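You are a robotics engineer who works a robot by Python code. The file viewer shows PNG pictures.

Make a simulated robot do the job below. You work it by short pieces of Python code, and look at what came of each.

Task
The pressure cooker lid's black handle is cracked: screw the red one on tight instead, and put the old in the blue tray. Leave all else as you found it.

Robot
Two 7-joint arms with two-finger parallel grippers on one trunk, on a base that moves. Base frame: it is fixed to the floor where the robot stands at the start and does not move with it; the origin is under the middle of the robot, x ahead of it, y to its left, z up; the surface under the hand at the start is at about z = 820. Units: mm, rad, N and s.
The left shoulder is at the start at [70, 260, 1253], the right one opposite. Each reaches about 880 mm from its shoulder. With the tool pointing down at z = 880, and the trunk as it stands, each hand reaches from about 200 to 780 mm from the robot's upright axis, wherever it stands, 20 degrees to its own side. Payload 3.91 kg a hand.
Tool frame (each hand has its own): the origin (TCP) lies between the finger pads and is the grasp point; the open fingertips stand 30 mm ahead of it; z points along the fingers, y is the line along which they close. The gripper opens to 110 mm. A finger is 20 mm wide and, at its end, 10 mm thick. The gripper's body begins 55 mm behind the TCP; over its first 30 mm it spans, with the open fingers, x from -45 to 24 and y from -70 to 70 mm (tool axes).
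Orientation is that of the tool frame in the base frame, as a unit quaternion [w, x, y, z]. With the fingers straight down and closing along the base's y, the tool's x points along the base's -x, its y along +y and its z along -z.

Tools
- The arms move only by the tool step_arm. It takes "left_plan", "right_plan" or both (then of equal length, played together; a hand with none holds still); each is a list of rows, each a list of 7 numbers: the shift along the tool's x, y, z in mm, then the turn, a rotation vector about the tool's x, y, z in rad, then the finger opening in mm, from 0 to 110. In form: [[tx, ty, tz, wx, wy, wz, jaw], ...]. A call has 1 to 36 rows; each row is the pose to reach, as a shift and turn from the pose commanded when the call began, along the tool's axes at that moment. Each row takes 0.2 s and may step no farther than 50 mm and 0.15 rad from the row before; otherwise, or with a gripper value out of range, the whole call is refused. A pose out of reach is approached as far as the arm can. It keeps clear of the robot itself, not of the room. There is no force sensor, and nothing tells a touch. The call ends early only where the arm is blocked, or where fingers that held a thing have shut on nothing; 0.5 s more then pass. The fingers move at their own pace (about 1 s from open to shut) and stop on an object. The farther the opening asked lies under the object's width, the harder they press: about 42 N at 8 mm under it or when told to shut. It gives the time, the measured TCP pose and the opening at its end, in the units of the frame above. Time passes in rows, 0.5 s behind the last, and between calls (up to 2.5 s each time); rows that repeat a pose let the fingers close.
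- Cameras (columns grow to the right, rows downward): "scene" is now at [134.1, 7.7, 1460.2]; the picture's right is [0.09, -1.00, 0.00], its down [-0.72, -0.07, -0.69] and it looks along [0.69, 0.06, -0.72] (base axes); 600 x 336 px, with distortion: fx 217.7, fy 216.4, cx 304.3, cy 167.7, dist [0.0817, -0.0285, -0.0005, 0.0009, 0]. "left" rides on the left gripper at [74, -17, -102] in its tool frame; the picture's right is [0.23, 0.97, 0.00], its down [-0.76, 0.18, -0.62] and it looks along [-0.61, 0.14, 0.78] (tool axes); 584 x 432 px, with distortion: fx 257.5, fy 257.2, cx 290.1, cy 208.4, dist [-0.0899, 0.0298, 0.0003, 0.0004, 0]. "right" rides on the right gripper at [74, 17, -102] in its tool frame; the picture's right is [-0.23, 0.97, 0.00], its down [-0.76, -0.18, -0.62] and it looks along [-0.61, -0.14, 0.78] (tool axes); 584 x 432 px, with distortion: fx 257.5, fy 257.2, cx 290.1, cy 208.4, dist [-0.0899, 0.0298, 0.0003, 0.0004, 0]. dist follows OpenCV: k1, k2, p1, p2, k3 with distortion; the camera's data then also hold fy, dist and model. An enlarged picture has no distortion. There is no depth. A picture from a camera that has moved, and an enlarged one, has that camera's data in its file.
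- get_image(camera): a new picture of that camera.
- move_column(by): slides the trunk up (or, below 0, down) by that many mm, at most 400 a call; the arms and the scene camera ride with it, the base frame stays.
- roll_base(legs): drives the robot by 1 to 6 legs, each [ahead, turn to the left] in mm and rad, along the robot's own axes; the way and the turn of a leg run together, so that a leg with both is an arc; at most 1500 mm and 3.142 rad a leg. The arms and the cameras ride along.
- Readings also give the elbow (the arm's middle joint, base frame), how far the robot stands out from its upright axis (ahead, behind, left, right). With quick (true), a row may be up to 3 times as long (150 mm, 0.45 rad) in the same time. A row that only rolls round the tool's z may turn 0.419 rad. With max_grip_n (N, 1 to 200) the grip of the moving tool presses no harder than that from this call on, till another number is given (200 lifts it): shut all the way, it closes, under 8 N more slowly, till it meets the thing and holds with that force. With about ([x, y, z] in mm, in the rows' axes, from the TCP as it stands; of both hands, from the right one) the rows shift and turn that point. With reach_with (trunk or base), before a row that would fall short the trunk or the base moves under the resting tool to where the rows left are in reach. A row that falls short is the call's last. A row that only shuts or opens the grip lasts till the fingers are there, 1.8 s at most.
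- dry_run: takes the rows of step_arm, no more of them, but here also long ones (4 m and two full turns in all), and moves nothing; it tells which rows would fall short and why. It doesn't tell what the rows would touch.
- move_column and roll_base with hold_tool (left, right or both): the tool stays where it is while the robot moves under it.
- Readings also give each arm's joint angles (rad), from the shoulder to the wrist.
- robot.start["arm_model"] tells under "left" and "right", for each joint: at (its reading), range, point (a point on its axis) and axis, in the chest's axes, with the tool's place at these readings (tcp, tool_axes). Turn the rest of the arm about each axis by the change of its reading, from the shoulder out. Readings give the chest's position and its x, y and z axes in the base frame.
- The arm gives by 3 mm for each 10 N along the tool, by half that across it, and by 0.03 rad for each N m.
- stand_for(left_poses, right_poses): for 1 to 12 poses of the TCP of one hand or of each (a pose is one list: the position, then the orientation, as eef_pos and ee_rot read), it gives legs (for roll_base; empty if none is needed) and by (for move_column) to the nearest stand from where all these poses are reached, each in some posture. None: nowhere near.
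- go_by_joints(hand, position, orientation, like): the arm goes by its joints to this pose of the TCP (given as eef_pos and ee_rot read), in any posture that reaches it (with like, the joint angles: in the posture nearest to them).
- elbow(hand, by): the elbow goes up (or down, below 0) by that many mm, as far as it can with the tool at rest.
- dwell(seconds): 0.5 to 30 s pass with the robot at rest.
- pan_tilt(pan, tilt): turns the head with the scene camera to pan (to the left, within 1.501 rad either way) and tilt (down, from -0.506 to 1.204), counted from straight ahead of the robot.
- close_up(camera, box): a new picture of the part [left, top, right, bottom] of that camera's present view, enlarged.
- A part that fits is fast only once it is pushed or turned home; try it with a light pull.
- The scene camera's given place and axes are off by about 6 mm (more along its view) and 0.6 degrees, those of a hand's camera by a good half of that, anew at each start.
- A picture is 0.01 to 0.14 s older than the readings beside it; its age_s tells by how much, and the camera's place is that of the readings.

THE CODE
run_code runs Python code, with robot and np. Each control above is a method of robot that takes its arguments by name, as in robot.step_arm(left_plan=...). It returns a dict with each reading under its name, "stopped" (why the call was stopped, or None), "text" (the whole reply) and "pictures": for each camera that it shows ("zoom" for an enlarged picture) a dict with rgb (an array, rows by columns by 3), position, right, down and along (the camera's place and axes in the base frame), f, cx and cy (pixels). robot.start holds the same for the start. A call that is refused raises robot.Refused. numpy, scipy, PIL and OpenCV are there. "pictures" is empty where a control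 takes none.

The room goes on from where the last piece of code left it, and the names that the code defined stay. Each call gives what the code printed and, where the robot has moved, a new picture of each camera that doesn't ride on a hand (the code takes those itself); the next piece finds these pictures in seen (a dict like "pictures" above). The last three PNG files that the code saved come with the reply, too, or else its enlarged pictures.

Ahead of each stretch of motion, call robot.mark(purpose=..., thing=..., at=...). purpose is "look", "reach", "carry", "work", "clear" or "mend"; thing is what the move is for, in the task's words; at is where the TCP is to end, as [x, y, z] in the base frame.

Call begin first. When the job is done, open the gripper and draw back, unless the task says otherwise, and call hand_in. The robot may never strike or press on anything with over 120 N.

Request:
begin()

```text
The code runs in /workdir/runs/start0.
time: 0.0
left_eef_pos: [610.7, 205.6, 1037.4]
left_ee_rot: [0.0, 0.0, 1.0, 0.001]
left_width: 110.0
left_joint angles: [1.777, 0.346, -1.812, 1.292, -1.459, 0.234, 2.508]
left_elbow: [431.0, 361.0, 1321.5]
right_eef_pos: [415.8, -184.3, 1145.0]
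right_ee_rot: [0.001, 0.001, 1.0, -0.001]
right_width: 110.2
right_joint angles: [2.065, 0.522, -1.634, 2.21, -1.459, 0.449, -3.011]
right_elbow: [371.7, -422.8, 1411.3]
trunk travel left (down, up): [-763.0, 177.0]
robot x, y, heading: [1.5, -0.1, -0.0]
stands out: [664.0, 284.0, 438.0, 485.0]
chest position: [0.4, -0.6, 1252.3]
chest axes: [[1.0, 0.0, -0.0002], [0.0, 1.0, 0.0], [0.0002, 0.0, 1.0]]
head pan, tilt: [0.093, 0.81]
at 0 s; pictures: scene
```

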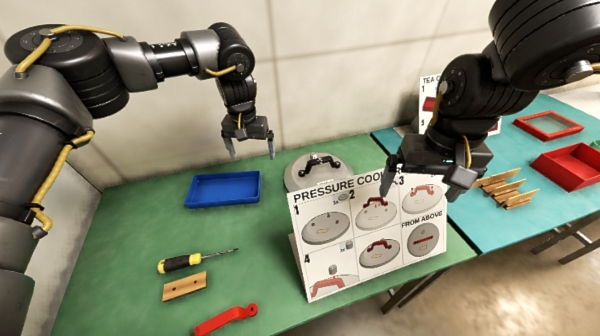

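```python
from PIL import Image
import cv2
def save(p,name):
    Image.fromarray(np.asarray(p['rgb']).astype(np.uint8)).save(name)
print(robot.start.keys())
z=robot.close_up(camera='scene',box=[280,160,460,310]); save(z['pictures']['zoom'],'a.png')
print({k:v for k,v in z['pictures']['zoom'].items() if k!='rgb'}, z['pictures']['zoom']['rgb'].shape)
z=robot.close_up(camera='scene',box=[275,135,365,200]); save(z['pictures']['zoom'],'b.png')
z=robot.close_up(camera='scene',box=[140,230,290,336]); save(z['pictures']['zoom'],'c.png')
print(robot.start['arm_model'])
```

```text
dict_keys(['stopped', 'text', 'time', 'left_eef_pos', 'left_ee_rot', 'left_width', 'left_joint angles', 'left_elbow', 'right_eef_pos', 'right_ee_rot', 'right_width', 'right_joint angles', 'right_elbow', 'trunk travel left (down, up)', 'robot x, y, heading', 'stands out', 'chest position', 'chest axes', 'head pan, tilt', 'pictures', 'arm_model'])
{'position': array([ 134.1,    7.7, 1460.2]), 'right': array([ 0.0919, -0.9958,  0.    ]), 'down': array([-0.7218, -0.0666, -0.6889]), 'along': array([ 0.686 ,  0.0634, -0.7248]), 'f': 491.6, 'cx': 157.4, 'cy': 17.4, 'age_s': 0.039} (332, 600, 3)
{'left': {'at': [1.77709, 0.34488, -1.81252, 1.29207, -1.45997, 0.23353, 2.50751], 'range': [[-1.15192, 2.96706], [-0.40143, 2.56563], [-2.56563, 2.56563], [0.03491, 2.51327], [-1.46608, 1.46608], [-2.00713, 2.00713], [-3.00197, 3.00197]], 'point': [[69.8, 187.8, 0.1], [69.8, 260.2, 0.1], [174.3, 298.5, 22.0], [429.8, 359.8, 67.9], [595.5, 195.3, 50.2], [610.0, 206.0, -25.2], [610.0, 206.0, -80.2]], 'axis': [[0.0, -1.0, 0.0], [-0.2051, 0.0, 0.9787], [-0.9211, -0.3381, -0.193], [0.1199, 0.2253, -0.9669], [-0.7837, -0.5764, -0.2315], [-0.5924, 0.8056, -0.0002], [-0.0002, 0.0001, 1.0]], 'slides': [False, False, False, False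, False, False, False], 'tcp': [610.0, 205.9, -215.2], 'tool_axes': [[-1.0, 0.0001, -0.0002], [0.0001, 1.0, -0.0001], [0.0002, -0.0001, -1.0]]}, 'right': {'at': [2.0642, 0.52168, -1.63433, 2.21011, -1.45997, 0.44942, -3.00999], 'range': [[-1.15192, 2.96706], [-0.40143, 2.56563], [-2.56563, 2.56563], [0.03491, 2.51327], [-1.46608, 1.46608], [-2.00713, 2.00713], [-3.00197, 3.00197]], 'point': [[69.8, -187.8, 0.1], [69.8, -260.1, 0.1], [156.4, -316.7, 46.7], [373.2, -421.9, 161.1], [382.3, -188.1, 151.2], [415.9, -183.9, 81.5], [416.1, -183.9, 26.5]], 'axis': [[0.0, -1.0, 0.0], [0.4738, 0.0, -0.8807], [0.7635, -0.4984, 0.4107], [-0.4449, 0.055, 0.8939], [0.892, 0.1162, 0.4369], [-0.1286, 0.9917, -0.0013], [0.0028, -0.001, -1.0]], 'slides': [False, False, False, False, False, False, False], 'tcp': [416.4, -184.0, -108.5], 'tool_axes': [[-1.0, 0.0027, -0.0029], [0.0027, 1.0, -0.0009], [0.0028, -0.001, -1.0]]}}
at 0 s; pictures: a.png, b.png, c.png
```

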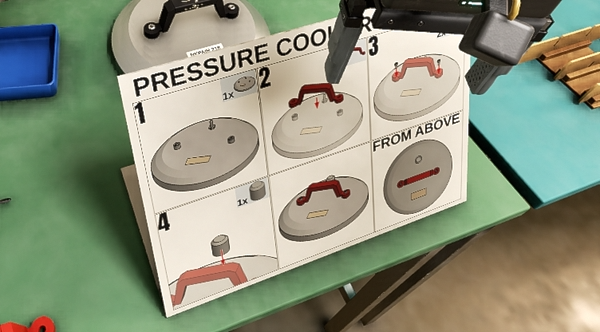

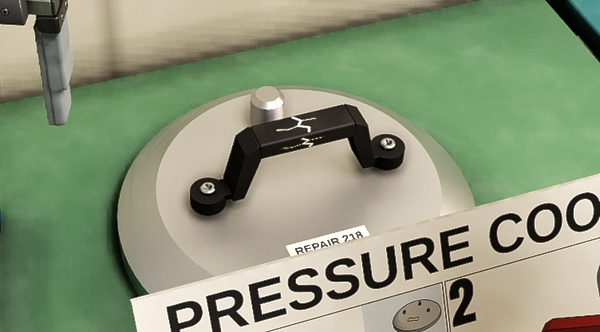

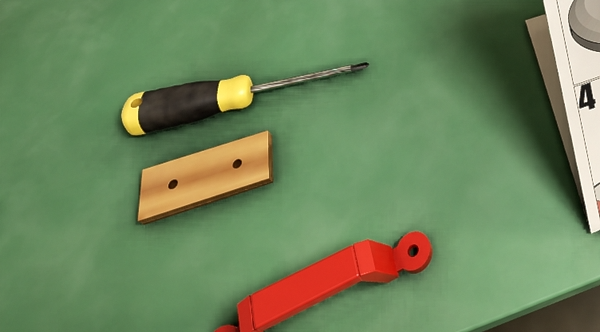

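```python
def zoom(cam,box,name=None):
    z=robot.close_up(camera=cam,box=[float(b) for b in box])['pictures']['zoom']
    if name: save(z,name)
    return z
def img(cam,name=None):
    p=robot.get_image(camera=cam)['pictures'][cam]
    if name: save(p,name)
    return p
L0=img('left','a.png'); R0=img('right','b.png')
z1=zoom('scene',[340,165,450,230]); z2=zoom('scene',[290,230,400,305]); z3=zoom('scene',[285,185,375,250]); z4=zoom('scene',[295,148,345,178])
print([z['rgb'].shape for z in (z1,z2,z3,z4)])
def mont(ps,name,cols=2):
    ims=[np.asarray(p['rgb'] if isinstance(p,dict) else p).astype(np.uint8) for p in ps]
    h=max(i.shape[0] for i in ims); w=max(i.shape[1] for i in ims)
    rows=(len(ims)+cols-1)//cols
    M=np.zeros((h*rows,w*cols,3),np.uint8)
    for k,i in enumerate(ims):
        M[(k//cols)*h:(k//cols)*h+i.shape[0],(k%cols)*w:(k%cols)*w+i.shape[1]]=i
    Image.fromarray(M).save(name)
mont([z1,z2,z3,z4],'c.png')
print({k:v for k,v in L0.items() if k!='rgb'})
```

```text
[(332, 600, 3), (332, 600, 3), (332, 600, 3), (332, 600, 3)]
{'position': array([ 535.5,  188.9, 1138.4]), 'right': array([-2.272e-01,  9.739e-01, -1.000e-04]), 'down': array([0.7612, 0.1776, 0.6237]), 'along': array([ 0.6075,  0.1415, -0.7817]), 'f': 257.5, 'cx': 290.1, 'cy': 208.4, 'fy': 257.2, 'dist': array([-0.0899,  0.0298,  0.0003,  0.0004,  0.    ]), 'model': 'radial', 'age_s': 0.019}
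at 0 s; pictures: a.png, b.png, c.png
```

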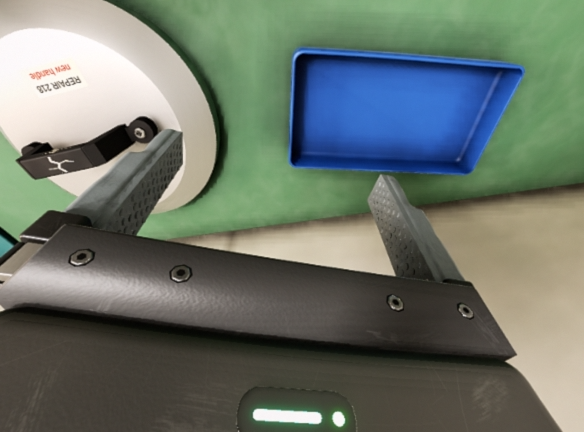

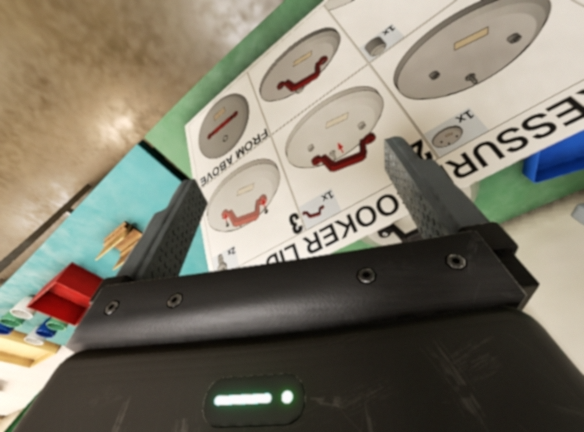

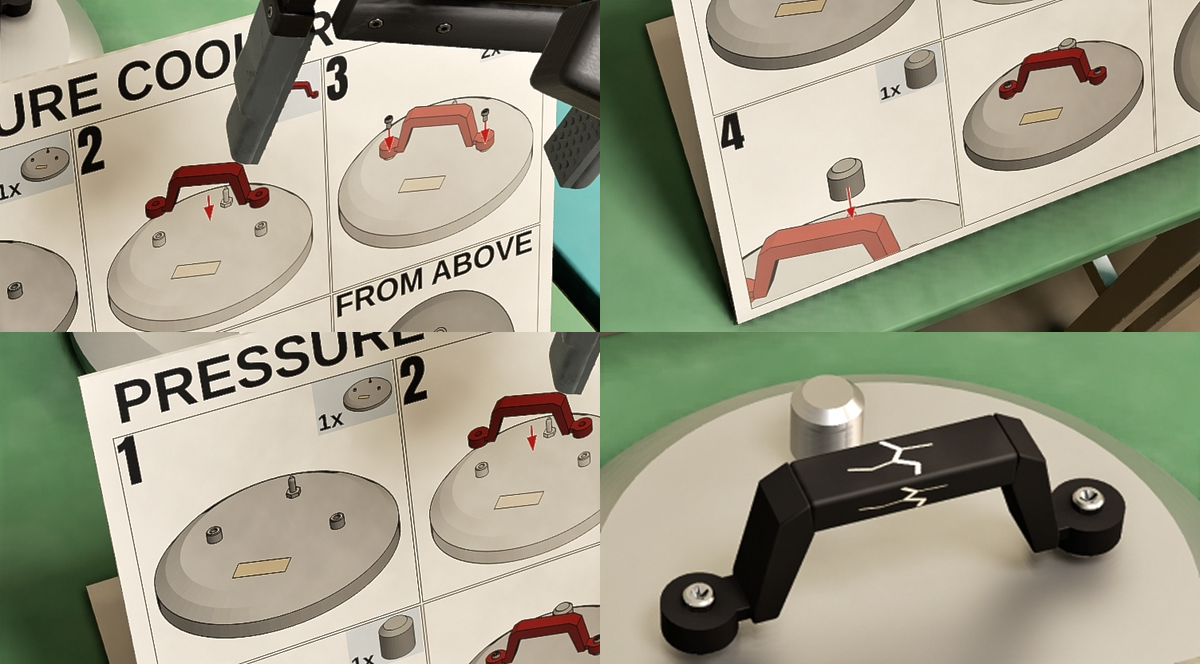

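```python
def ray(p,u,v):
    if 'dist' in p and p.get('dist') is not None and np.any(np.asarray(p['dist'])!=0):
        K=np.array([[p['f'],0,p['cx']],[0,p.get('fy',p['f']),p['cy']],[0,0,1]])
        x,y=cv2.undistortPointsIter(np.array([[[u,v]]],float),K,np.asarray(p['dist'],float),None,None,(3,100,1e-9))[0,0]
    else:
        x=(u-p['cx'])/p['f']; y=(v-p['cy'])/p.get('fy',p['f'])
    d=x*np.asarray(p['right'])+y*np.asarray(p['down'])+np.asarray(p['along'])
    return np.asarray(p['position'],float),d/np.linalg.norm(d)
def onz(p,u,v,z):
    o,d=ray(p,u,v); return o+d*(z-o[2])/d[2]
def tri(*obs):
    A=np.zeros((3,3));b=np.zeros(3);rs=[]
    for p,u,v in obs:
        o,d=ray(p,u,v);M=np.eye(3)-np.outer(d,d);A+=M;b+=M@o;rs.append((o,M))
    X=np.linalg.solve(A,b)
    return X,[round(float(np.linalg.norm(M@(X-o))),2) for o,M in rs]
def proj(p,X):
    d=np.asarray(X,float)-p['position']
    B=np.array([p['right'],p['down'],p['along']]).T
    c=np.linalg.solve(B,d); x,y=c[0]/c[2],c[1]/c[2]
    if p.get('dist') is not None:
        k1,k2,p1,p2,k3=p['dist'];r2=x*x+y*y;s=1+k1*r2+k2*r2*r2+k3*r2**3
        x,y=x*s+2*p1*x*y+p2*(r2+2*x*x),y*s+p1*(r2+2*y*y)+2*p2*x*y
    return np.array([p['cx']+p['f']*x,p['cy']+p.get('fy',p['f'])*y])
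np.set_printoptions(precision=3,suppress=True,linewidth=150)
S0=img('scene')
za=zoom('scene',[152,240,212,280]); zb=zoom('scene',[195,237,245,265]); zc=zoom('scene',[155,268,215,304]); zd=zoom('scene',[188,297,262,336])
mont([za,zb,zc,zd],'a.png')
la=zoom('left',[110,105,180,157]); lb=zoom('left',[10,100,160,211]); 
mont([la,lb],'b.png')
ra=zoom('right',[180,130,380,278]);rb=zoom('right',[330,0,560,170]); mont([ra,rb],'c.png')
for z in (za,zb,zc,zd,la,lb,z4): print(z['f'],z['cx'],z['cy'],z['rgb'].shape)
```

```text
1826.7 1294.3 -590.2 (332, 600, 3)
2583.4 1279.5 -809.1 (332, 600, 3)
2036.5 1377.1 -909.1 (332, 600, 3)
1832.5 944.3 -1049.3 (332, 600, 3)
1944.9 1432.7 828.6 (436, 584, 3)
895.3 1046.6 416.4 (436, 584, 3)
2392.1 127.8 217.6 (332, 600, 3)
at 0 s; pictures: a.png, b.png, c.png
```

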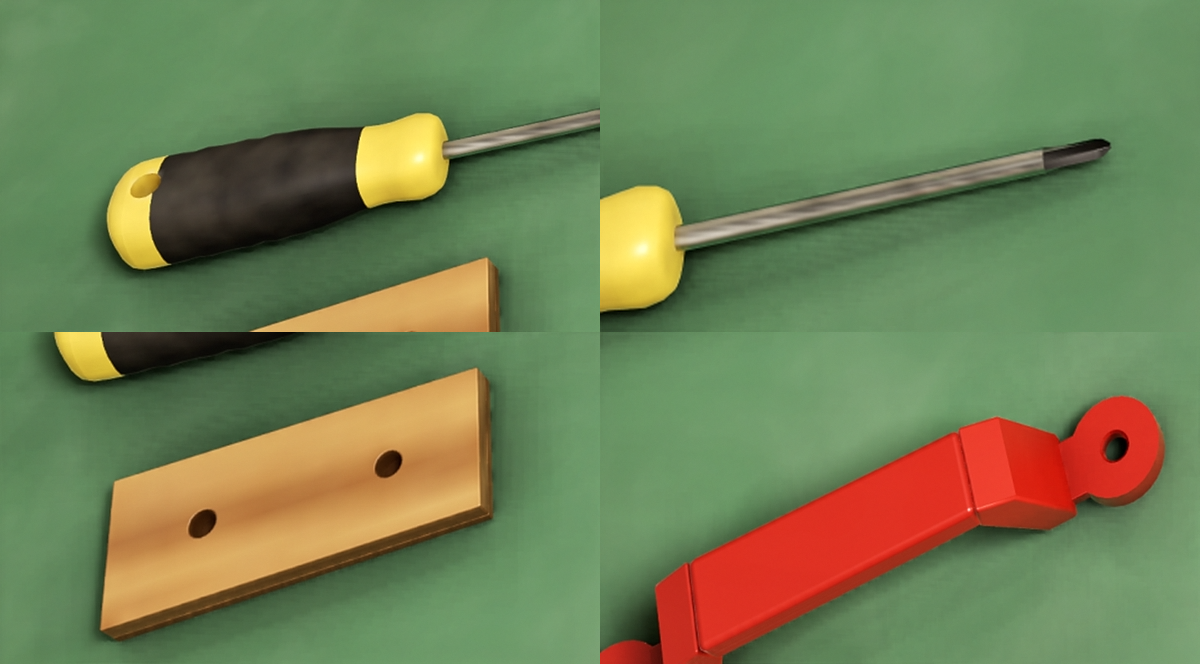

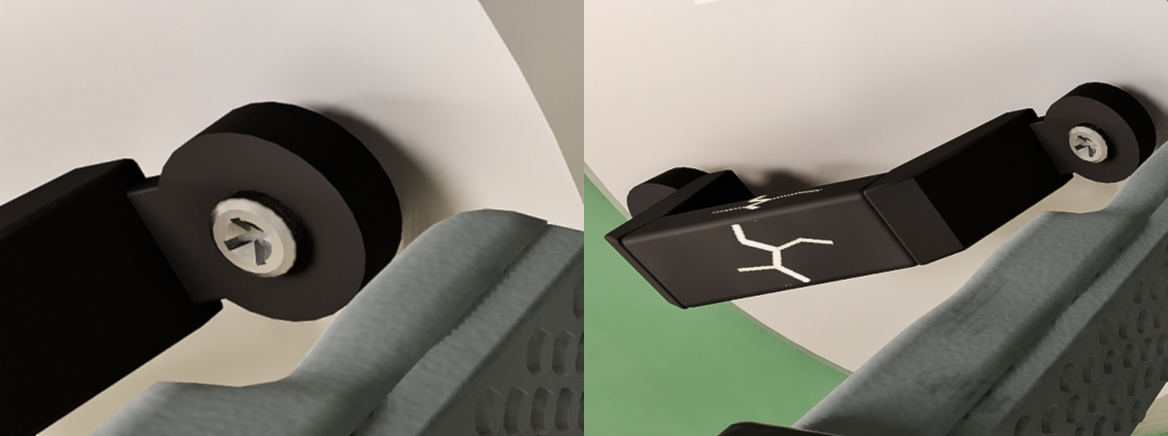

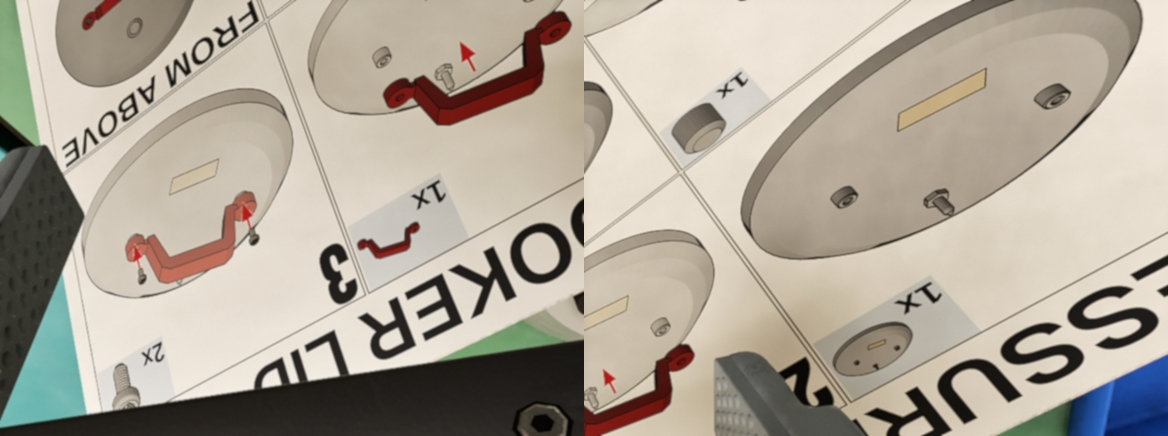

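```python
s1,e=tri((z4,98,262),(la,250,238)); print('s1',s1,e)
print('s2',onz(z4,487,165,s1[2]))
print('crack',tri((z4,300,126),(lb,777-584,248)))
# tray corners
zt=zoom('scene',[175,160,270,215])
lt=zoom('left',[270,20,540,220]); mont([zt,lt],'a.png')
for n,(p,u,v,z) in dict(butt=(za,108,215,835),neck=(za,446,150,833),tip=(zb,510,146,830),h1=(zc,202,191,830),h2=(zc,388,132,830),redhole=(zd,515,113,835),redbarR=(zd,365,140,865),redbarL=(zd,98,277,865)).items(): print(n,onz(p,u,v,z))
print('card bottom',onz(S0,307,302,820),onz(S0,447,251,820),onz(S0,289,236,820))
print('table',onz(S0,477,256,820),onz(S0,275,335,820),onz(S0,370,134,820),onz(S0,103,192,820))
print(tri((S0,287,194),(R0,584,130)))
zz=zoom('scene',[0,0,600,336],'b.png')
print(zz['f'],zz['cx'],zz['cy'])
```

```text
s1 [661.97   63.328 888.396] [5.99, 5.99]
s2 [710.755 -60.52  888.396]
crack (array([687.927,   2.343, 929.607]), [4.73, 4.73])
butt [321.425 421.519 835.   ]
neck [353.282 319.349 833.   ]
tip [386.164 223.488 830.   ]
h1 [273.741 353.565 830.   ]
h2 [293.477 307.884 830.   ]
redhole [245.312 144.63  835.   ]
redbarR [229.836 177.831 865.   ]
redbarL [193.038 238.835 865.   ]
card bottom [274.356  14.071 820.   ] [ 444.669 -377.836  820.   ] [442.739  83.984 820.   ]
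table [ 439.197 -454.569  820.   ] [204.098  81.861 820.   ] [ 987.7   -224.035  820.   ] [556.179 759.064 820.   ]
(array([ 477.903,   84.185, 1014.282]), [14.36, 14.36])
219.8 303.2 165.1
at 0 s; pictures: a.png, b.png
```

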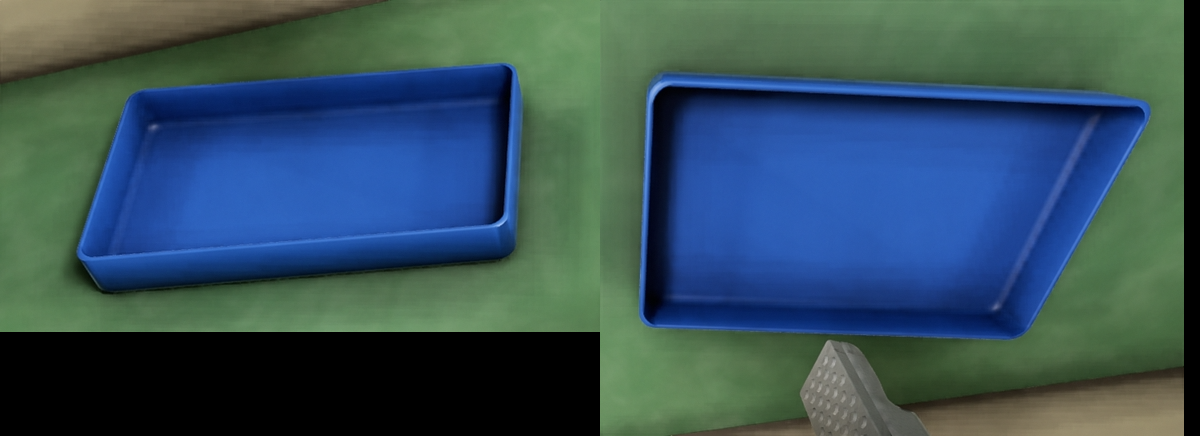

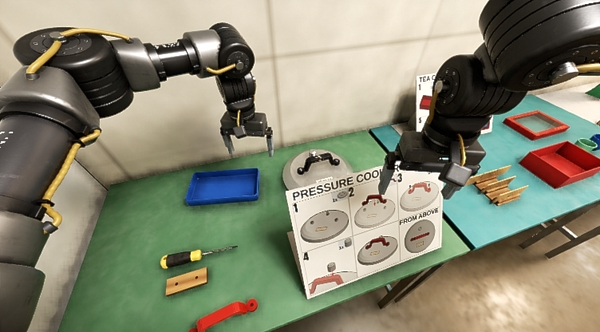

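```python
from scipy.spatial.transform import Rotation as Rot
def q2R(q): return Rot.from_quat([q[1],q[2],q[3],q[0]]).as_matrix()
def R2q(R):
    q=Rot.from_matrix(R).as_quat(); return [float(q[3]),float(q[0]),float(q[1]),float(q[2])]
st=robot.start
fl=zoom('scene',[215,108,290,165]); fr=zoom('scene',[372,135,490,210])
def draw(p,pts,col=(255,0,255),r=4):
    im=np.ascontiguousarray(np.asarray(p['rgb']).astype(np.uint8)).copy()
    for X in pts:
        u=proj(p,X); cv2.drawMarker(im,(int(round(u[0])),int(round(u[1]))),col,cv2.MARKER_CROSS,2*r,1)
    return im
def fpts(h):
    P=np.array(st[h+'_eef_pos']);R=q2R(st[h+'_ee_rot']);w=st[h+'_width']/2
    return [P+R@np.array([x,s*y,30]) for x in(-10,10) for s in(-1,1) for y in(w,w+10)]
lf1=zoom('left',[60,110,220,240]); lf2=zoom('left',[340,160,500,290])
mont([draw(fl,fpts('left')),draw(fr,fpts('right')),draw(lf1,fpts('left')),draw(lf2,fpts('left'))],'a.png')
print({k:v for k,v in R0.items() if k!='rgb'})
r=robot.get_image(camera='left'); print(r.keys()); print(r['text'])
zc1=zoom('scene',[280,160,460,310]); rc1=zoom('right',[170,0,584,300])
mont([zc1,rc1],'b.png')
```

```text
{'position': array([ 343.3, -166.1, 1246.9]), 'right': array([0.231, 0.973, 0.   ]), 'down': array([ 0.759, -0.18 ,  0.625]), 'along': array([ 0.609, -0.144, -0.78 ]), 'f': 257.5, 'cx': 290.1, 'cy': 208.4, 'fy': 257.2, 'dist': array([-0.09,  0.03,  0.  ,  0.  ,  0.  ]), 'model': 'radial', 'age_s': 0.047}
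dict_keys(['stopped', 'text', 'taken', 'pictures'])
taken
at 0 s; pictures: a.png, b.png
```

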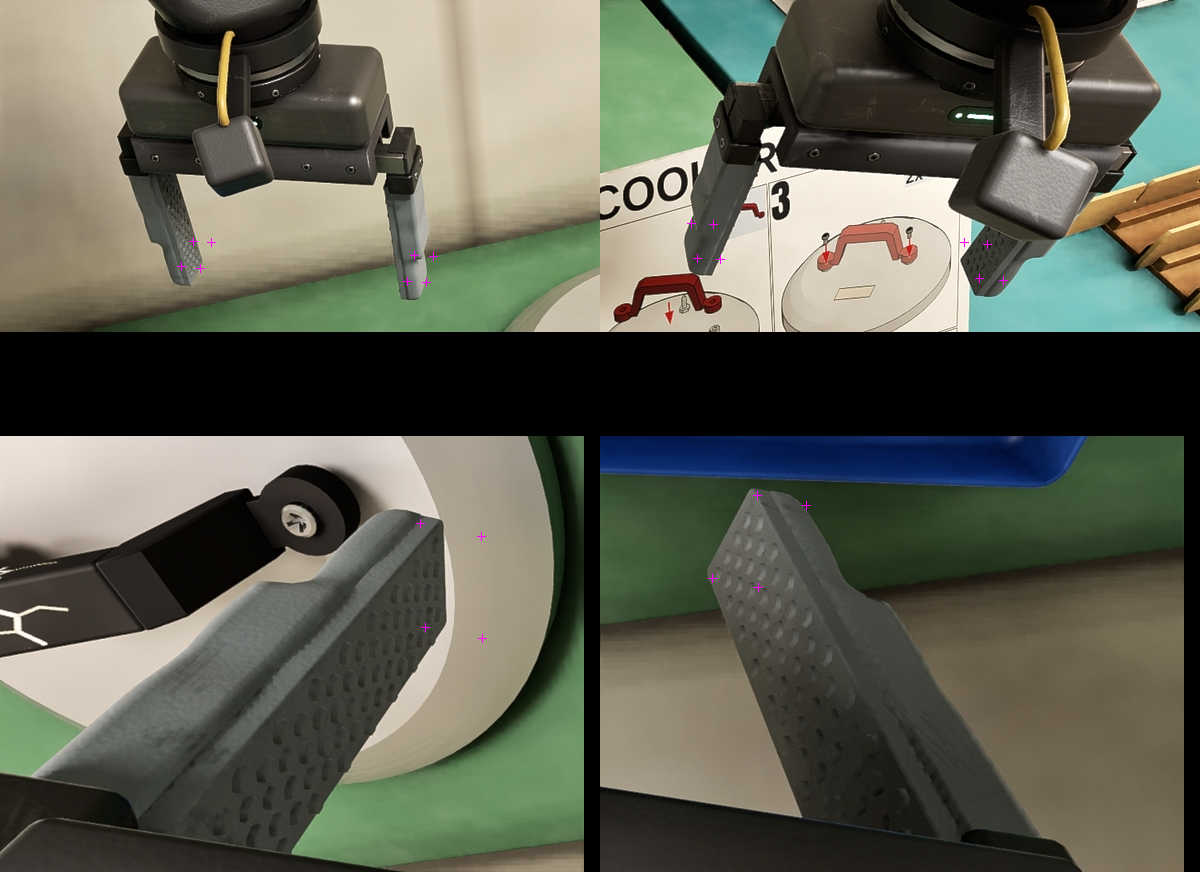

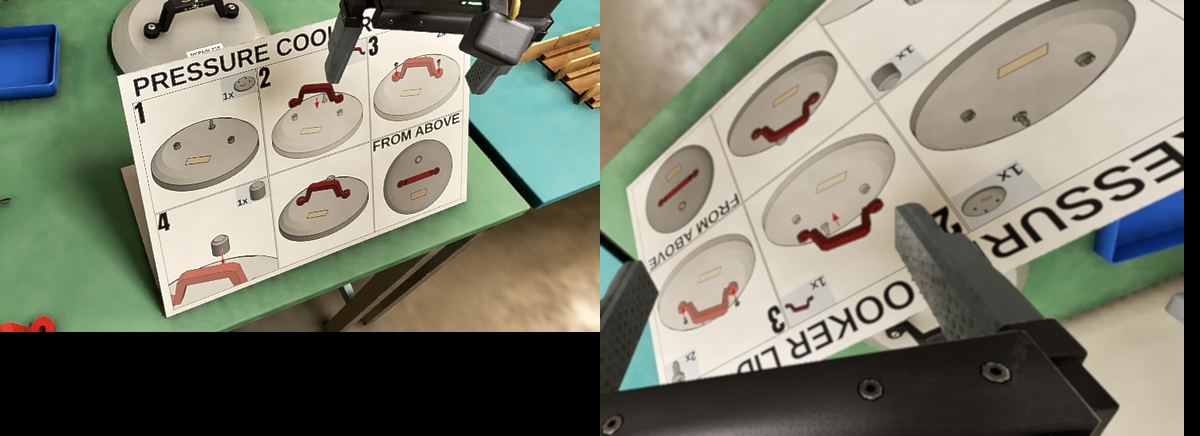

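```python
STATE={'r':robot.start}
def pose(h,r=None):
    r=r or STATE['r']; return np.array(r[h+'_eef_pos'],float),q2R(r[h+'_ee_rot'])
def _tag(p,cam):
    p['cam']=cam; p['tools']={h:pose(h) for h in('left','right')}; p['t']=STATE['r']['time']; return p
def zoom(cam,box,name=None):
    z=robot.close_up(camera=cam,box=[float(b) for b in box])['pictures']['zoom']
    if name: save(z,name)
    return _tag(z,cam)
def img(cam,name=None):
    p=robot.get_image(camera=cam)['pictures'][cam]
    if name: save(p,name)
    return _tag(p,cam)
for p in (S0,za,zb,zc,zd,z4,zt,fl,fr,zc1,z1,z2,z3): _tag(p,'scene')
for p in (L0,la,lb,lt,lf1,lf2): _tag(p,'left')
for p in (R0,ra,rb,rc1): _tag(p,'right')
def zat(cam,u,v,w):
    W,H=(600,336) if cam=='scene' else (584,432)
    h=w*H/W
    u=min(max(u,w/2),W-w/2); v=min(max(v,h/2),H-h/2)
    return zoom(cam,[u-w/2,v-h/2,u+w/2,v+h/2])
def grid(p,step=50):
    im=np.ascontiguousarray(np.asarray(p['rgb'] if isinstance(p,dict) else p).astype(np.uint8)).copy()
    for x in range(0,im.shape[1],step):
        for y in range(0,im.shape[0],step):
            cv2.circle(im,(x,y),1,(0,255,255),-1)
    return im
f1=zat('left',170,148,80); f2=zat('left',388,193,80); f3=zat('right',192,198,80); f4=zat('right',398,155,80)
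mont([f1,f2,f3,f4],'a.png')
g1=zat('scene',252,146,56); g2=zat('scene',420,180,90); g3=zat('scene',322,172,50); g4=zat('left',75,115,150)
mont([g1,g2,g3,g4],'b.png')
g5=zat('left',130,265,140); g6=zat('left',430,305,120); g7=zat('right',143,303,120); g8=zat('right',411,268,140)
mont([g5,g6,g7,g8],'c.png')
```

```text
at 0 s; pictures: a.png, b.png, c.png
```

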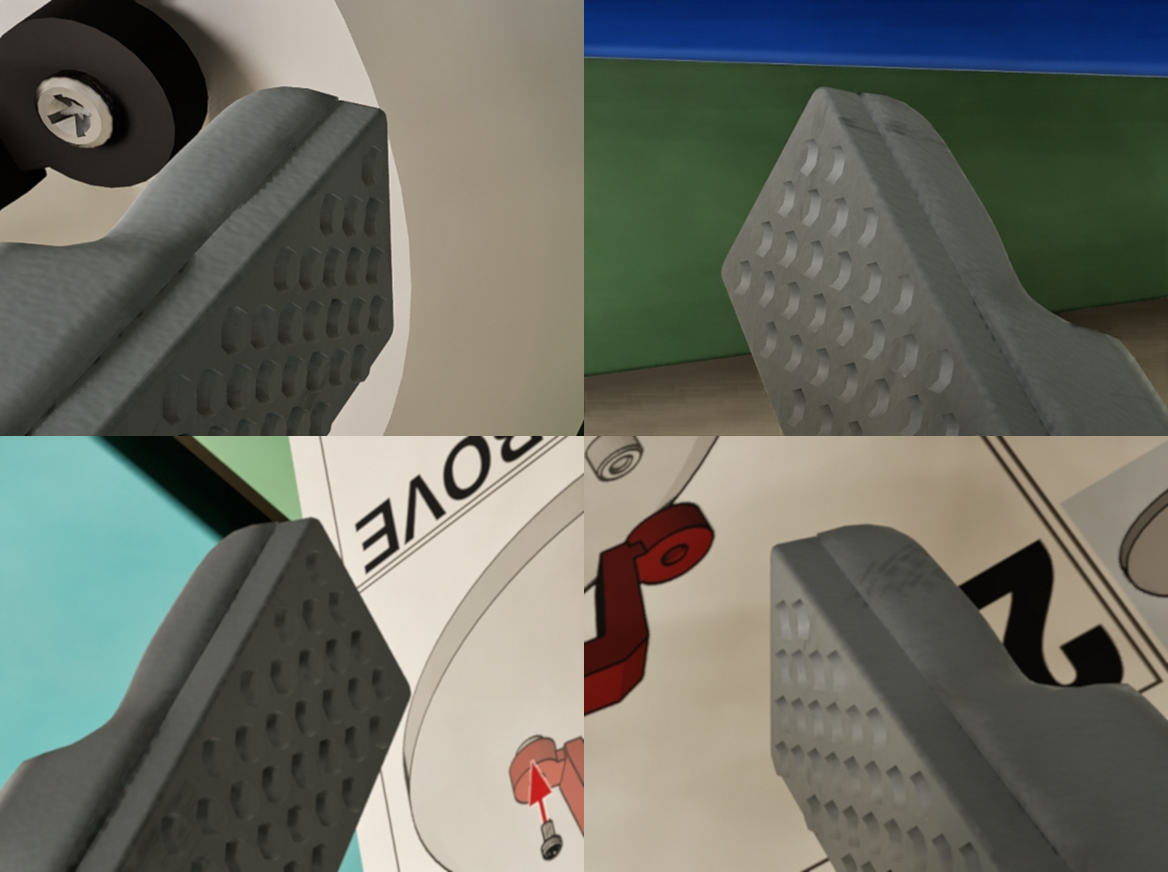

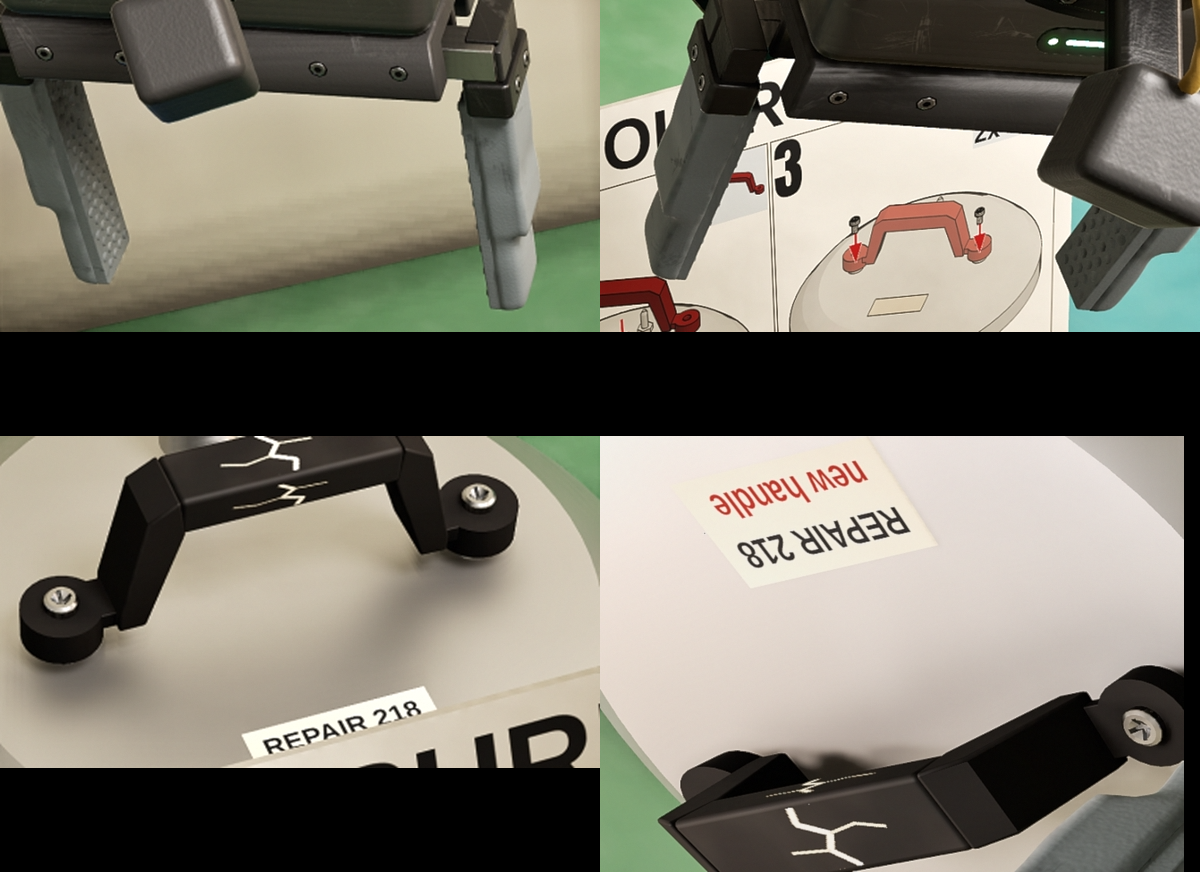

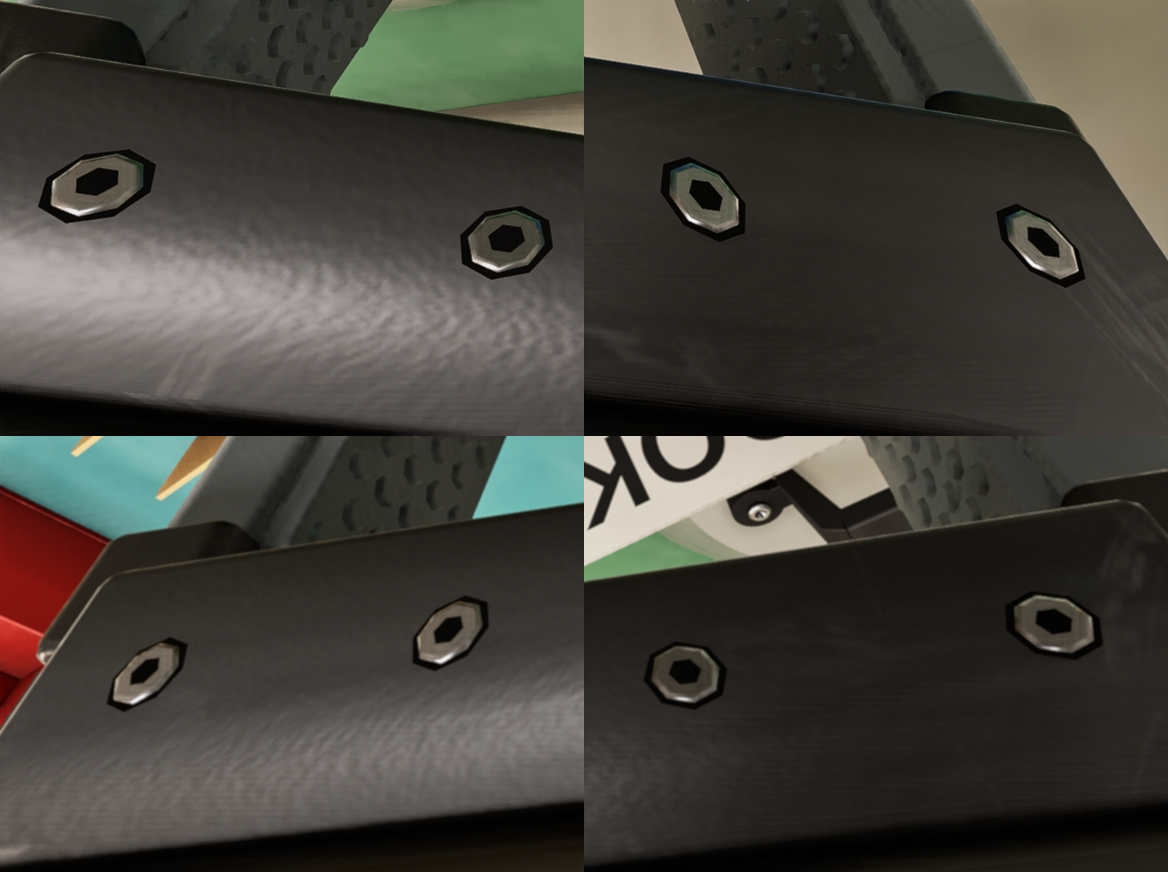

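```python
from scipy.optimize import least_squares
CAMS=['scene','left','right']
CAL={c:np.zeros(6) for c in CAMS}
def nomB(p):
    B=np.array([p['right'],p['down'],p['along']],float).T
    U,_,Vt=np.linalg.svd(B); return U@Vt
def cor(p,c=None):
    c=CAL[p['cam']] if c is None else c
    B=p.setdefault('_B',nomB(p)) if '_B' not in p else p['_B']
    q=dict(p); q['position']=np.asarray(p['position'],float)+B@c[:3]
    B2=B@Rot.from_rotvec(c[3:]).as_matrix(); q['right'],q['down'],q['along']=B2.T
    return q
OBS=[]  # (pic,u,v,name,sigma px)
def ob(name,*a,s=1.5):
    for p,u,v in a: OBS.append((p,u,v,name,s))
ob(('F','left',1,-1),(f1,386,108),(g1,490,309),s=3); ob(('F','left',-1,-1),(f1,394,332),s=4)
ob(('F','left',1,1),(f2,236,84),(g1,110,284),s=3); ob(('F','left',-1,1),(f2,136,272),(g1,129,238),s=3)
ob(('F','right',1,-1),(f3,316,80),(g2,479,310),s=3); ob(('F','right',-1,-1),(f3,412,254),(g2,456,258),s=3)
ob(('F','right',1,1),(f4,187,110),(g2,84,279),s=3); ob(('F','right',-1,1),(f4,187,326),s=4)
ob(('B','left',1,-1),(g5,97,181),(g1,398,73)); ob(('B','left',0,-1),(g5,506,238),(g1,318,69)); ob(('B','left',0,1),(g6,121,196)); ob(('B','left',1,1),(g6,459,241),(g1,44,53))
ob(('B','right',1,-1),(g7,145,235)); ob(('B','right',0,-1),(g7,448,194)); ob(('B','right',0,1),(g8,100,236),(g2,325,103)); ob(('B','right',1,1),(g8,470,185),(g2,238,98))
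ob('s1',(g3,61,163),(f1,71,113),s=2); ob('s2',(g3,478,59),(g8,176,77),s=2)
ob('lab1',(g3,242,298),(g4,338,110)); ob('lab2',(g3,425,250),(g4,151,152)); ob('crack',(g3,276,16),(g4,231,398),s=2)
ob('trNR',(zt,505,224),(lt,51,86),s=4); ob('trFR',(zt,513,66),(lt,43,323),s=4); ob('trFL',(zt,130,93),(lt,422,336),s=4); ob('trNL',(zt,79,256),(lt,548,105),s=4)
ob('c1',(zc1,177,147),(rc1,486,59)); ob('c2',(zc1,231,140),(rc1,367,115)); ob('c3',(zc1,418,159),(rc1,82,206)); ob('cBR',(zc1,466,201),(rc1,27,186)); ob('c5',(zc1,411,93),(rc1,109,275))
PTS={}; GP=np.array([10,0,30,24,30,47,-62.])
def BA(verbose=True,sp=0.6,sr=0.0015):
    global GP
    names=sorted({o[3] for o in OBS if isinstance(o[3],str)})
    keys=sorted({(o[0]['cam'],o[0]['t']) for o in OBS})
    X0=[tri(*[(cor(o[0]),o[1],o[2]) for o in OBS if o[3]==n])[0] for n in names]
    x0=np.concatenate([CAL[c] for c in CAMS]+[GP]+X0+[np.zeros(6*len(keys))])
    n0=25+3*len(names)
    def res(x,det=False):
        r=[];g=x[18:25]
        for p,u,v,n,s in OBS:
            k=keys.index((p['cam'],p['t']))
            q=cor(p,x[6*CAMS.index(p['cam']):][:6]+x[n0+6*k:n0+6*k+6])
            if isinstance(n,str): X=x[25+3*names.index(n):][:3]
            else:
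                P,R=p['tools'][n[1]]
                X=P+R@(np.array([n[2]*g[0],n[3]*((n[4] if len(n)>4 else 110)/2+g[1]),g[2]]) if n[0]=='F' else np.array([g[3],n[3]*g[4+n[2]],g[6]]))
            r+=list((proj(q,X)-[u,v])/s)
        if det: return np.array(r).reshape(-1,2)
        r+=list(x[:6]/[6,6,10,.01,.01,.01])+list(x[6:12]/[3.5,3.5,6,.006,.006,.006])+list(x[12:18]/[3.5,3.5,6,.006,.006,.006])
        r+=list((g[:3]-[10,0,30])/[1,.5,.7])+list((x[n0:].reshape(-1,6)/[sp,sp,sp,sr,sr,sr]).ravel())
        return np.array(r)
    s=least_squares(res,x0,x_scale='jac',loss='soft_l1',f_scale=2,max_nfev=25)
    x=s.x
    for i,c in enumerate(CAMS): CAL[c]=x[6*i:6*i+6].copy()
    GP=x[18:25].copy()
    for i,n in enumerate(names): PTS[n]=x[25+3*i:28+3*i].copy()
    if verbose:
        for c in CAMS: print(c,CAL[c][:3].round(1),np.degrees(CAL[c][3:]).round(2))
        print('grip',GP.round(1),'cost',round(s.cost,1))
        print({n:PTS[n].round(1).tolist() for n in names})
        d=res(x,True)
        for o,e in zip(OBS,d):
            if np.abs(e).max()>2: print('  big',o[3],o[0]['cam'],o[0]['t'],e.round(1))
BA()
```

```text
scene [ 4.8 -4.2  1.7] [ 0.43 -0.11  0.07]
left [3.  0.9 5.1] [-0.11  0.12 -0.1 ]
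right [ 0.4 -3.4 -1.7] [ 0.   -0.08 -0.19]
grip [  9.7   0.8  29.9  23.3  25.2  46.  -64. ] cost 8.9
{'c1': [394.5, 8.1, 1007.1], 'c2': [413.1, -48.9, 995.5], 'c3': [461.8, -288.4, 904.1], 'c5': [502.9, -261.8, 982.8], 'cBR': [446.9, -370.0, 834.6], 'crack': [700.2, 1.0, 924.7], 'lab1': [641.2, 5.5, 863.6], 'lab2': [665.6, -49.5, 863.2], 's1': [672.0, 63.5, 885.0], 's2': [727.5, -64.1, 886.1], 'trFL': [646.9, 461.8, 852.6], 'trFR': [692.9, 229.6, 851.2], 'trNL': [524.4, 434.3, 854.5], 'trNR': [570.6, 204.7, 851.4]}
at 0 s; pictures: none, as the robot has not moved
```

```python
Pc=np.array([PTS[k] for k in('c1','c2','c3','c5','cBR')]); c0=Pc.mean(0); nC=np.linalg.svd(Pc-c0)[2][2]; print('card n',nC)
def onplane(p,u,v,c,n):
    o,d=ray(p,u,v); return o+d*((c-o)@n)/(d@n)
for n,(u,v) in dict(TL=(117,76),BL=(167,317),BR=(466,201),Tmid=(335,18)).items(): print(n,onplane(cor(zc1),u,v,c0,nC))
print('back foot',onz(cor(zc1),121,170,825))
for n,(p,u,v,z) in dict(butt=(za,108,215,838),neck=(za,446,150,836),tip=(zb,510,146,835),h1=(zc,202,191,835),h2=(zc,388,132,835),redhole=(zd,515,113,838),redbarR=(zd,365,140,870),redbarL=(zd,98,277,870)).items(): print(n,onz(cor(p),u,v,z))
print('tray bottom',tri((cor(zt),152,128),(cor(lt),397,308)))
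AM=robot.start['arm_model']
def fk(h,q,chest=None,full=False):
    m=AM[h]; R=np.eye(3); t=np.zeros(3); pts=[];axs=[]
    for i in range(7):
        a=np.array(m['axis'][i]);a=a/np.linalg.norm(a); p=np.array(m['point'][i])
        pts.append(R@p+t);axs.append(R@a)
        Ri=cv2.Rodrigues(a*(q[i]-m['at'][i]))[0]
        t=t+R@(p-Ri@p); R=R@Ri
    if chest is None: chest=(np.array(STATE['r']['chest position']),np.array(STATE['r']['chest axes']).T)
    C,RC=chest
    P=RC@(R@np.array(m['tcp'])+t)+C; RT=RC@R@np.array(m['tool_axes']).T
    if full: return P,RT,np.array(pts)@RC.T+C,np.array(axs)@RC.T
    return P,RT
def ik(h,P,R,q0,chest=None,margin=0.02):
    rg=np.array(AM[h]['range']); lo,hi=rg[:,0]+margin,rg[:,1]-margin
    q0=np.clip(np.array(q0,float),lo+1e-4,hi-1e-4)
    def f(q):
        p,r=fk(h,q,chest); return np.concatenate([p-P,300*cv2.Rodrigues(r@R.T)[0].ravel(),0.5*(q-q0)])
    s=least_squares(f,q0,bounds=(lo,hi),max_nfev=80)
    return s.x,round(float(np.linalg.norm(s.fun[:6])),1)
def Rzx(z,x):
    z=np.array(z,float);z/=np.linalg.norm(z);x=np.array(x,float);x=x-z*(x@z);x/=np.linalg.norm(x);return np.array([x,np.cross(z,x),z]).T
def dirv(deg): a=np.radians(deg); return np.array([np.cos(a),np.sin(a),0])
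def Rdown(deg): return Rzx([0,0,-1],dirv(deg))
qL=np.array(st['left_joint angles']);qR=np.array(st['right_joint angles'])
for a in(108,-72): print('pick',a,ik('left',np.array([350,333,853]),Rdown(a),qL))
for s in('s1','s2'):
    print(s,'R drive',ik('right',PTS[s]+[0,0,165],Rdown(90),qR))
    print(s,'L pick',ik('left',PTS[s]+[0,0,28],Rdown(113.5),qL))
    print(s,'R pick',ik('right',PTS[s]+[0,0,28],Rdown(113.5),qR))
print('R block',ik('right',np.array([285,330,1020]),Rdown(180),qR))
print(robot.stand_for(left_poses=[list(PTS['s2']+[0,0,28])+R2q(Rdown(113.5)),[350,333,853]+R2q(Rdown(108))],right_poses=[list(PTS[s]+[0,0,165])+R2q(Rdown(90)) for s in('s1','s2')])['text'])
```

```text
card n [-0.76  -0.356  0.545]
TL [ 420.861   69.272 1083.506]
BL [277.497   6.957 842.804]
BR [ 447.495 -370.95   833.175]
Tmid [ 522.025 -152.438 1079.851]
back foot [453.321  84.577 825.   ]
butt [330.765 419.801 838.   ]
neck [362.719 317.414 836.   ]
tip [394.89  220.688 835.   ]
h1 [282.469 350.3   835.   ]
h2 [302.186 304.727 835.   ]
redhole [254.376 142.043 838.   ]
redbarR [238.332 174.563 870.   ]
redbarL [201.631 235.299 870.   ]
tray bottom (array([642.046, 455.741, 825.99 ]), [0.56, 0.56])
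pick 108 (array([ 1.383,  0.949, -1.913,  2.242, -1.238, -0.389,  1.56 ]), 0.0)
pick -72 (array([-0.123, -0.034,  0.257,  2.238, -0.002, -1.987,  1.628]), 51.6)
s1 R drive (array([ 1.901, -0.381, -2.546,  0.749, -0.749,  0.947, -1.697]), 34.5)
s1 L pick (array([ 1.611, -0.246, -2.546,  0.62 , -0.886,  0.776,  1.545]), 0.0)
s1 R pick (array([ 1.631, -0.381, -2.546,  0.65 , -0.746,  0.745, -2.169]), 41.8)
s2 R drive (array([ 1.792, -0.262, -2.546,  0.505, -1.036,  0.962, -2.163]), 32.3)
s2 L pick (array([ 1.576, -0.381, -2.546,  0.487, -0.767,  0.761,  1.69 ]), 74.0)
s2 R pick (array([ 1.54 , -0.268, -2.546,  0.395, -0.922,  0.81 , -2.546]), 36.6)
R block (array([ 1.708, -0.381, -1.601,  1.618, -1.16 ,  0.085, -2.675]), 153.6)
legs: [[0.0, -0.321], [237.2, 0.0], [0.0, 0.321]]
by: 100.0
at 0 s; pictures: scene
```

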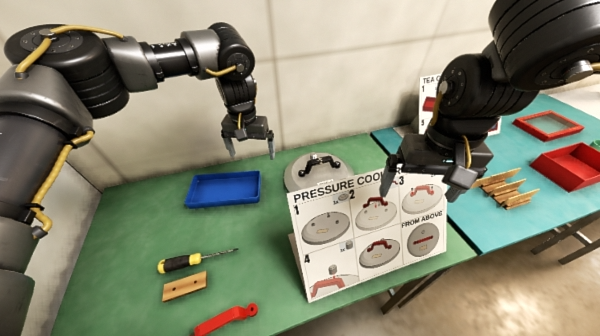

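```python
def upd(r):
    STATE['r']=r
    if r['stopped']: print('STOPPED',r['stopped'])
    return r
robot.mark(purpose='look',thing='red handle and table edge',at=[610.7,205.6,1037.4])
r=upd(robot.pan_tilt(pan=0.35,tilt=1.2)); print(r['text'])
S1=img('scene')
Image.fromarray(S1['rgb']).resize((1200,672),Image.LANCZOS).save('a.png')
print({k:S1[k] for k in('position','right','down','along')})
```

```text
time: 1.3
left_eef_pos: [610.8, 205.6, 1037.4]
left_ee_rot: [0.0, 0.0, 1.0, 0.001]
left_width: 110.0
left_joint angles: [1.777, 0.346, -1.813, 1.292, -1.459, 0.234, 2.508]
left_elbow: [431.0, 361.0, 1321.5]
right_eef_pos: [415.8, -184.3, 1145.0]
right_ee_rot: [0.001, 0.001, 1.0, -0.001]
right_width: 110.2
right_joint angles: [2.065, 0.522, -1.634, 2.21, -1.459, 0.45, -3.011]
right_elbow: [371.7, -422.8, 1411.3]
trunk travel left (down, up): [-763.0, 177.0]
robot x, y, heading: [1.5, -0.1, -0.0]
stands out: [664.0, 284.0, 438.0, 485.0]
chest position: [0.5, -0.6, 1252.3]
chest axes: [[1.0, 0.0, -0.0002], [0.0, 1.0, 0.0], [0.0002, 0.0, 1.0]]
head pan, tilt: [0.349, 1.201]
{'position': array([ 104.8,   19.8, 1432.1]), 'right': array([ 0.342, -0.94 , -0.   ]), 'down': array([-0.876, -0.319, -0.361]), 'along': array([ 0.339,  0.124, -0.933])}
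at 1 s; pictures: scene, a.png
```

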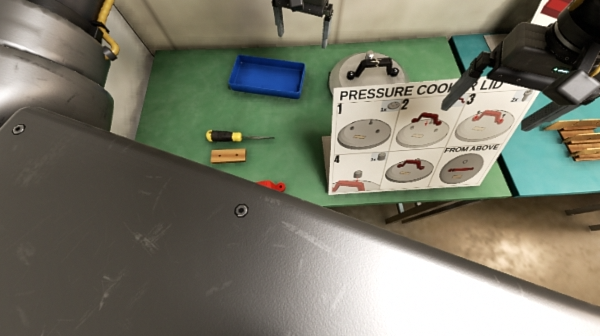

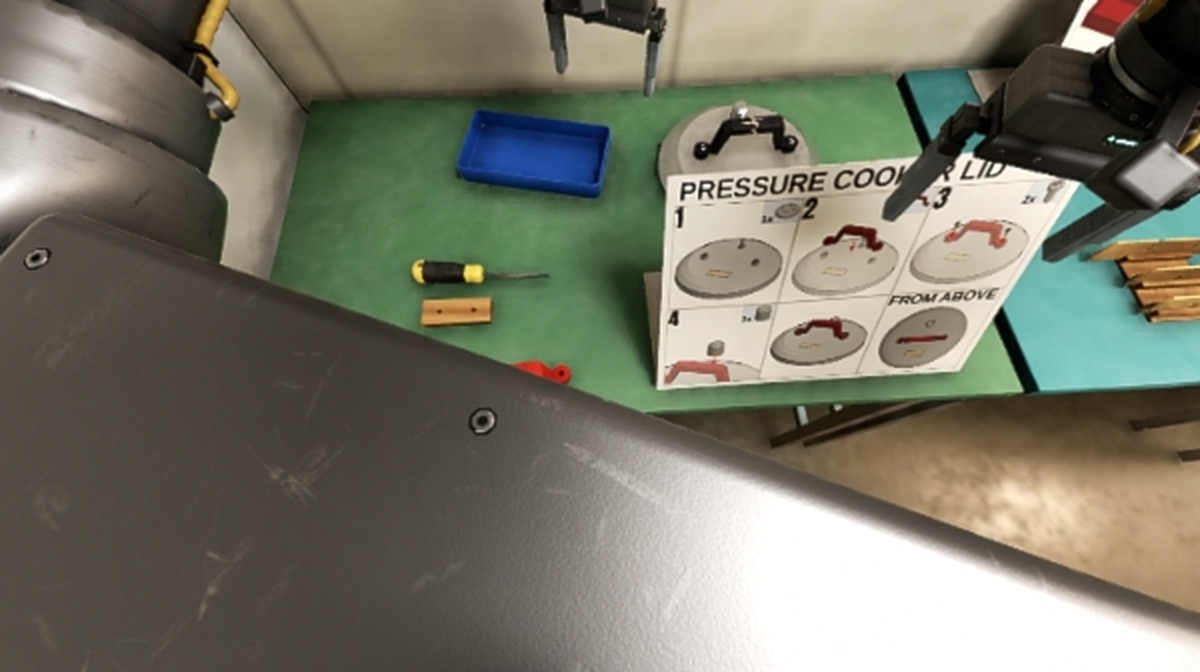

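```python
h1=zat('scene',240,136,80); h2=zat('scene',524,96,30); h3=zat('scene',228,155,50); h4=zat('scene',372,68,70)
mont([h1,h2,h3,h4],'a.png')
h5=zat('scene',224,136,44); h6=zat('scene',362,130,60);h7=zat('scene',426,122,50); h8=zat('scene',420,210,160)
mont([h5,h6,h7,h8],'b.png')
```

```text
at 1 s; pictures: a.png, b.png
```

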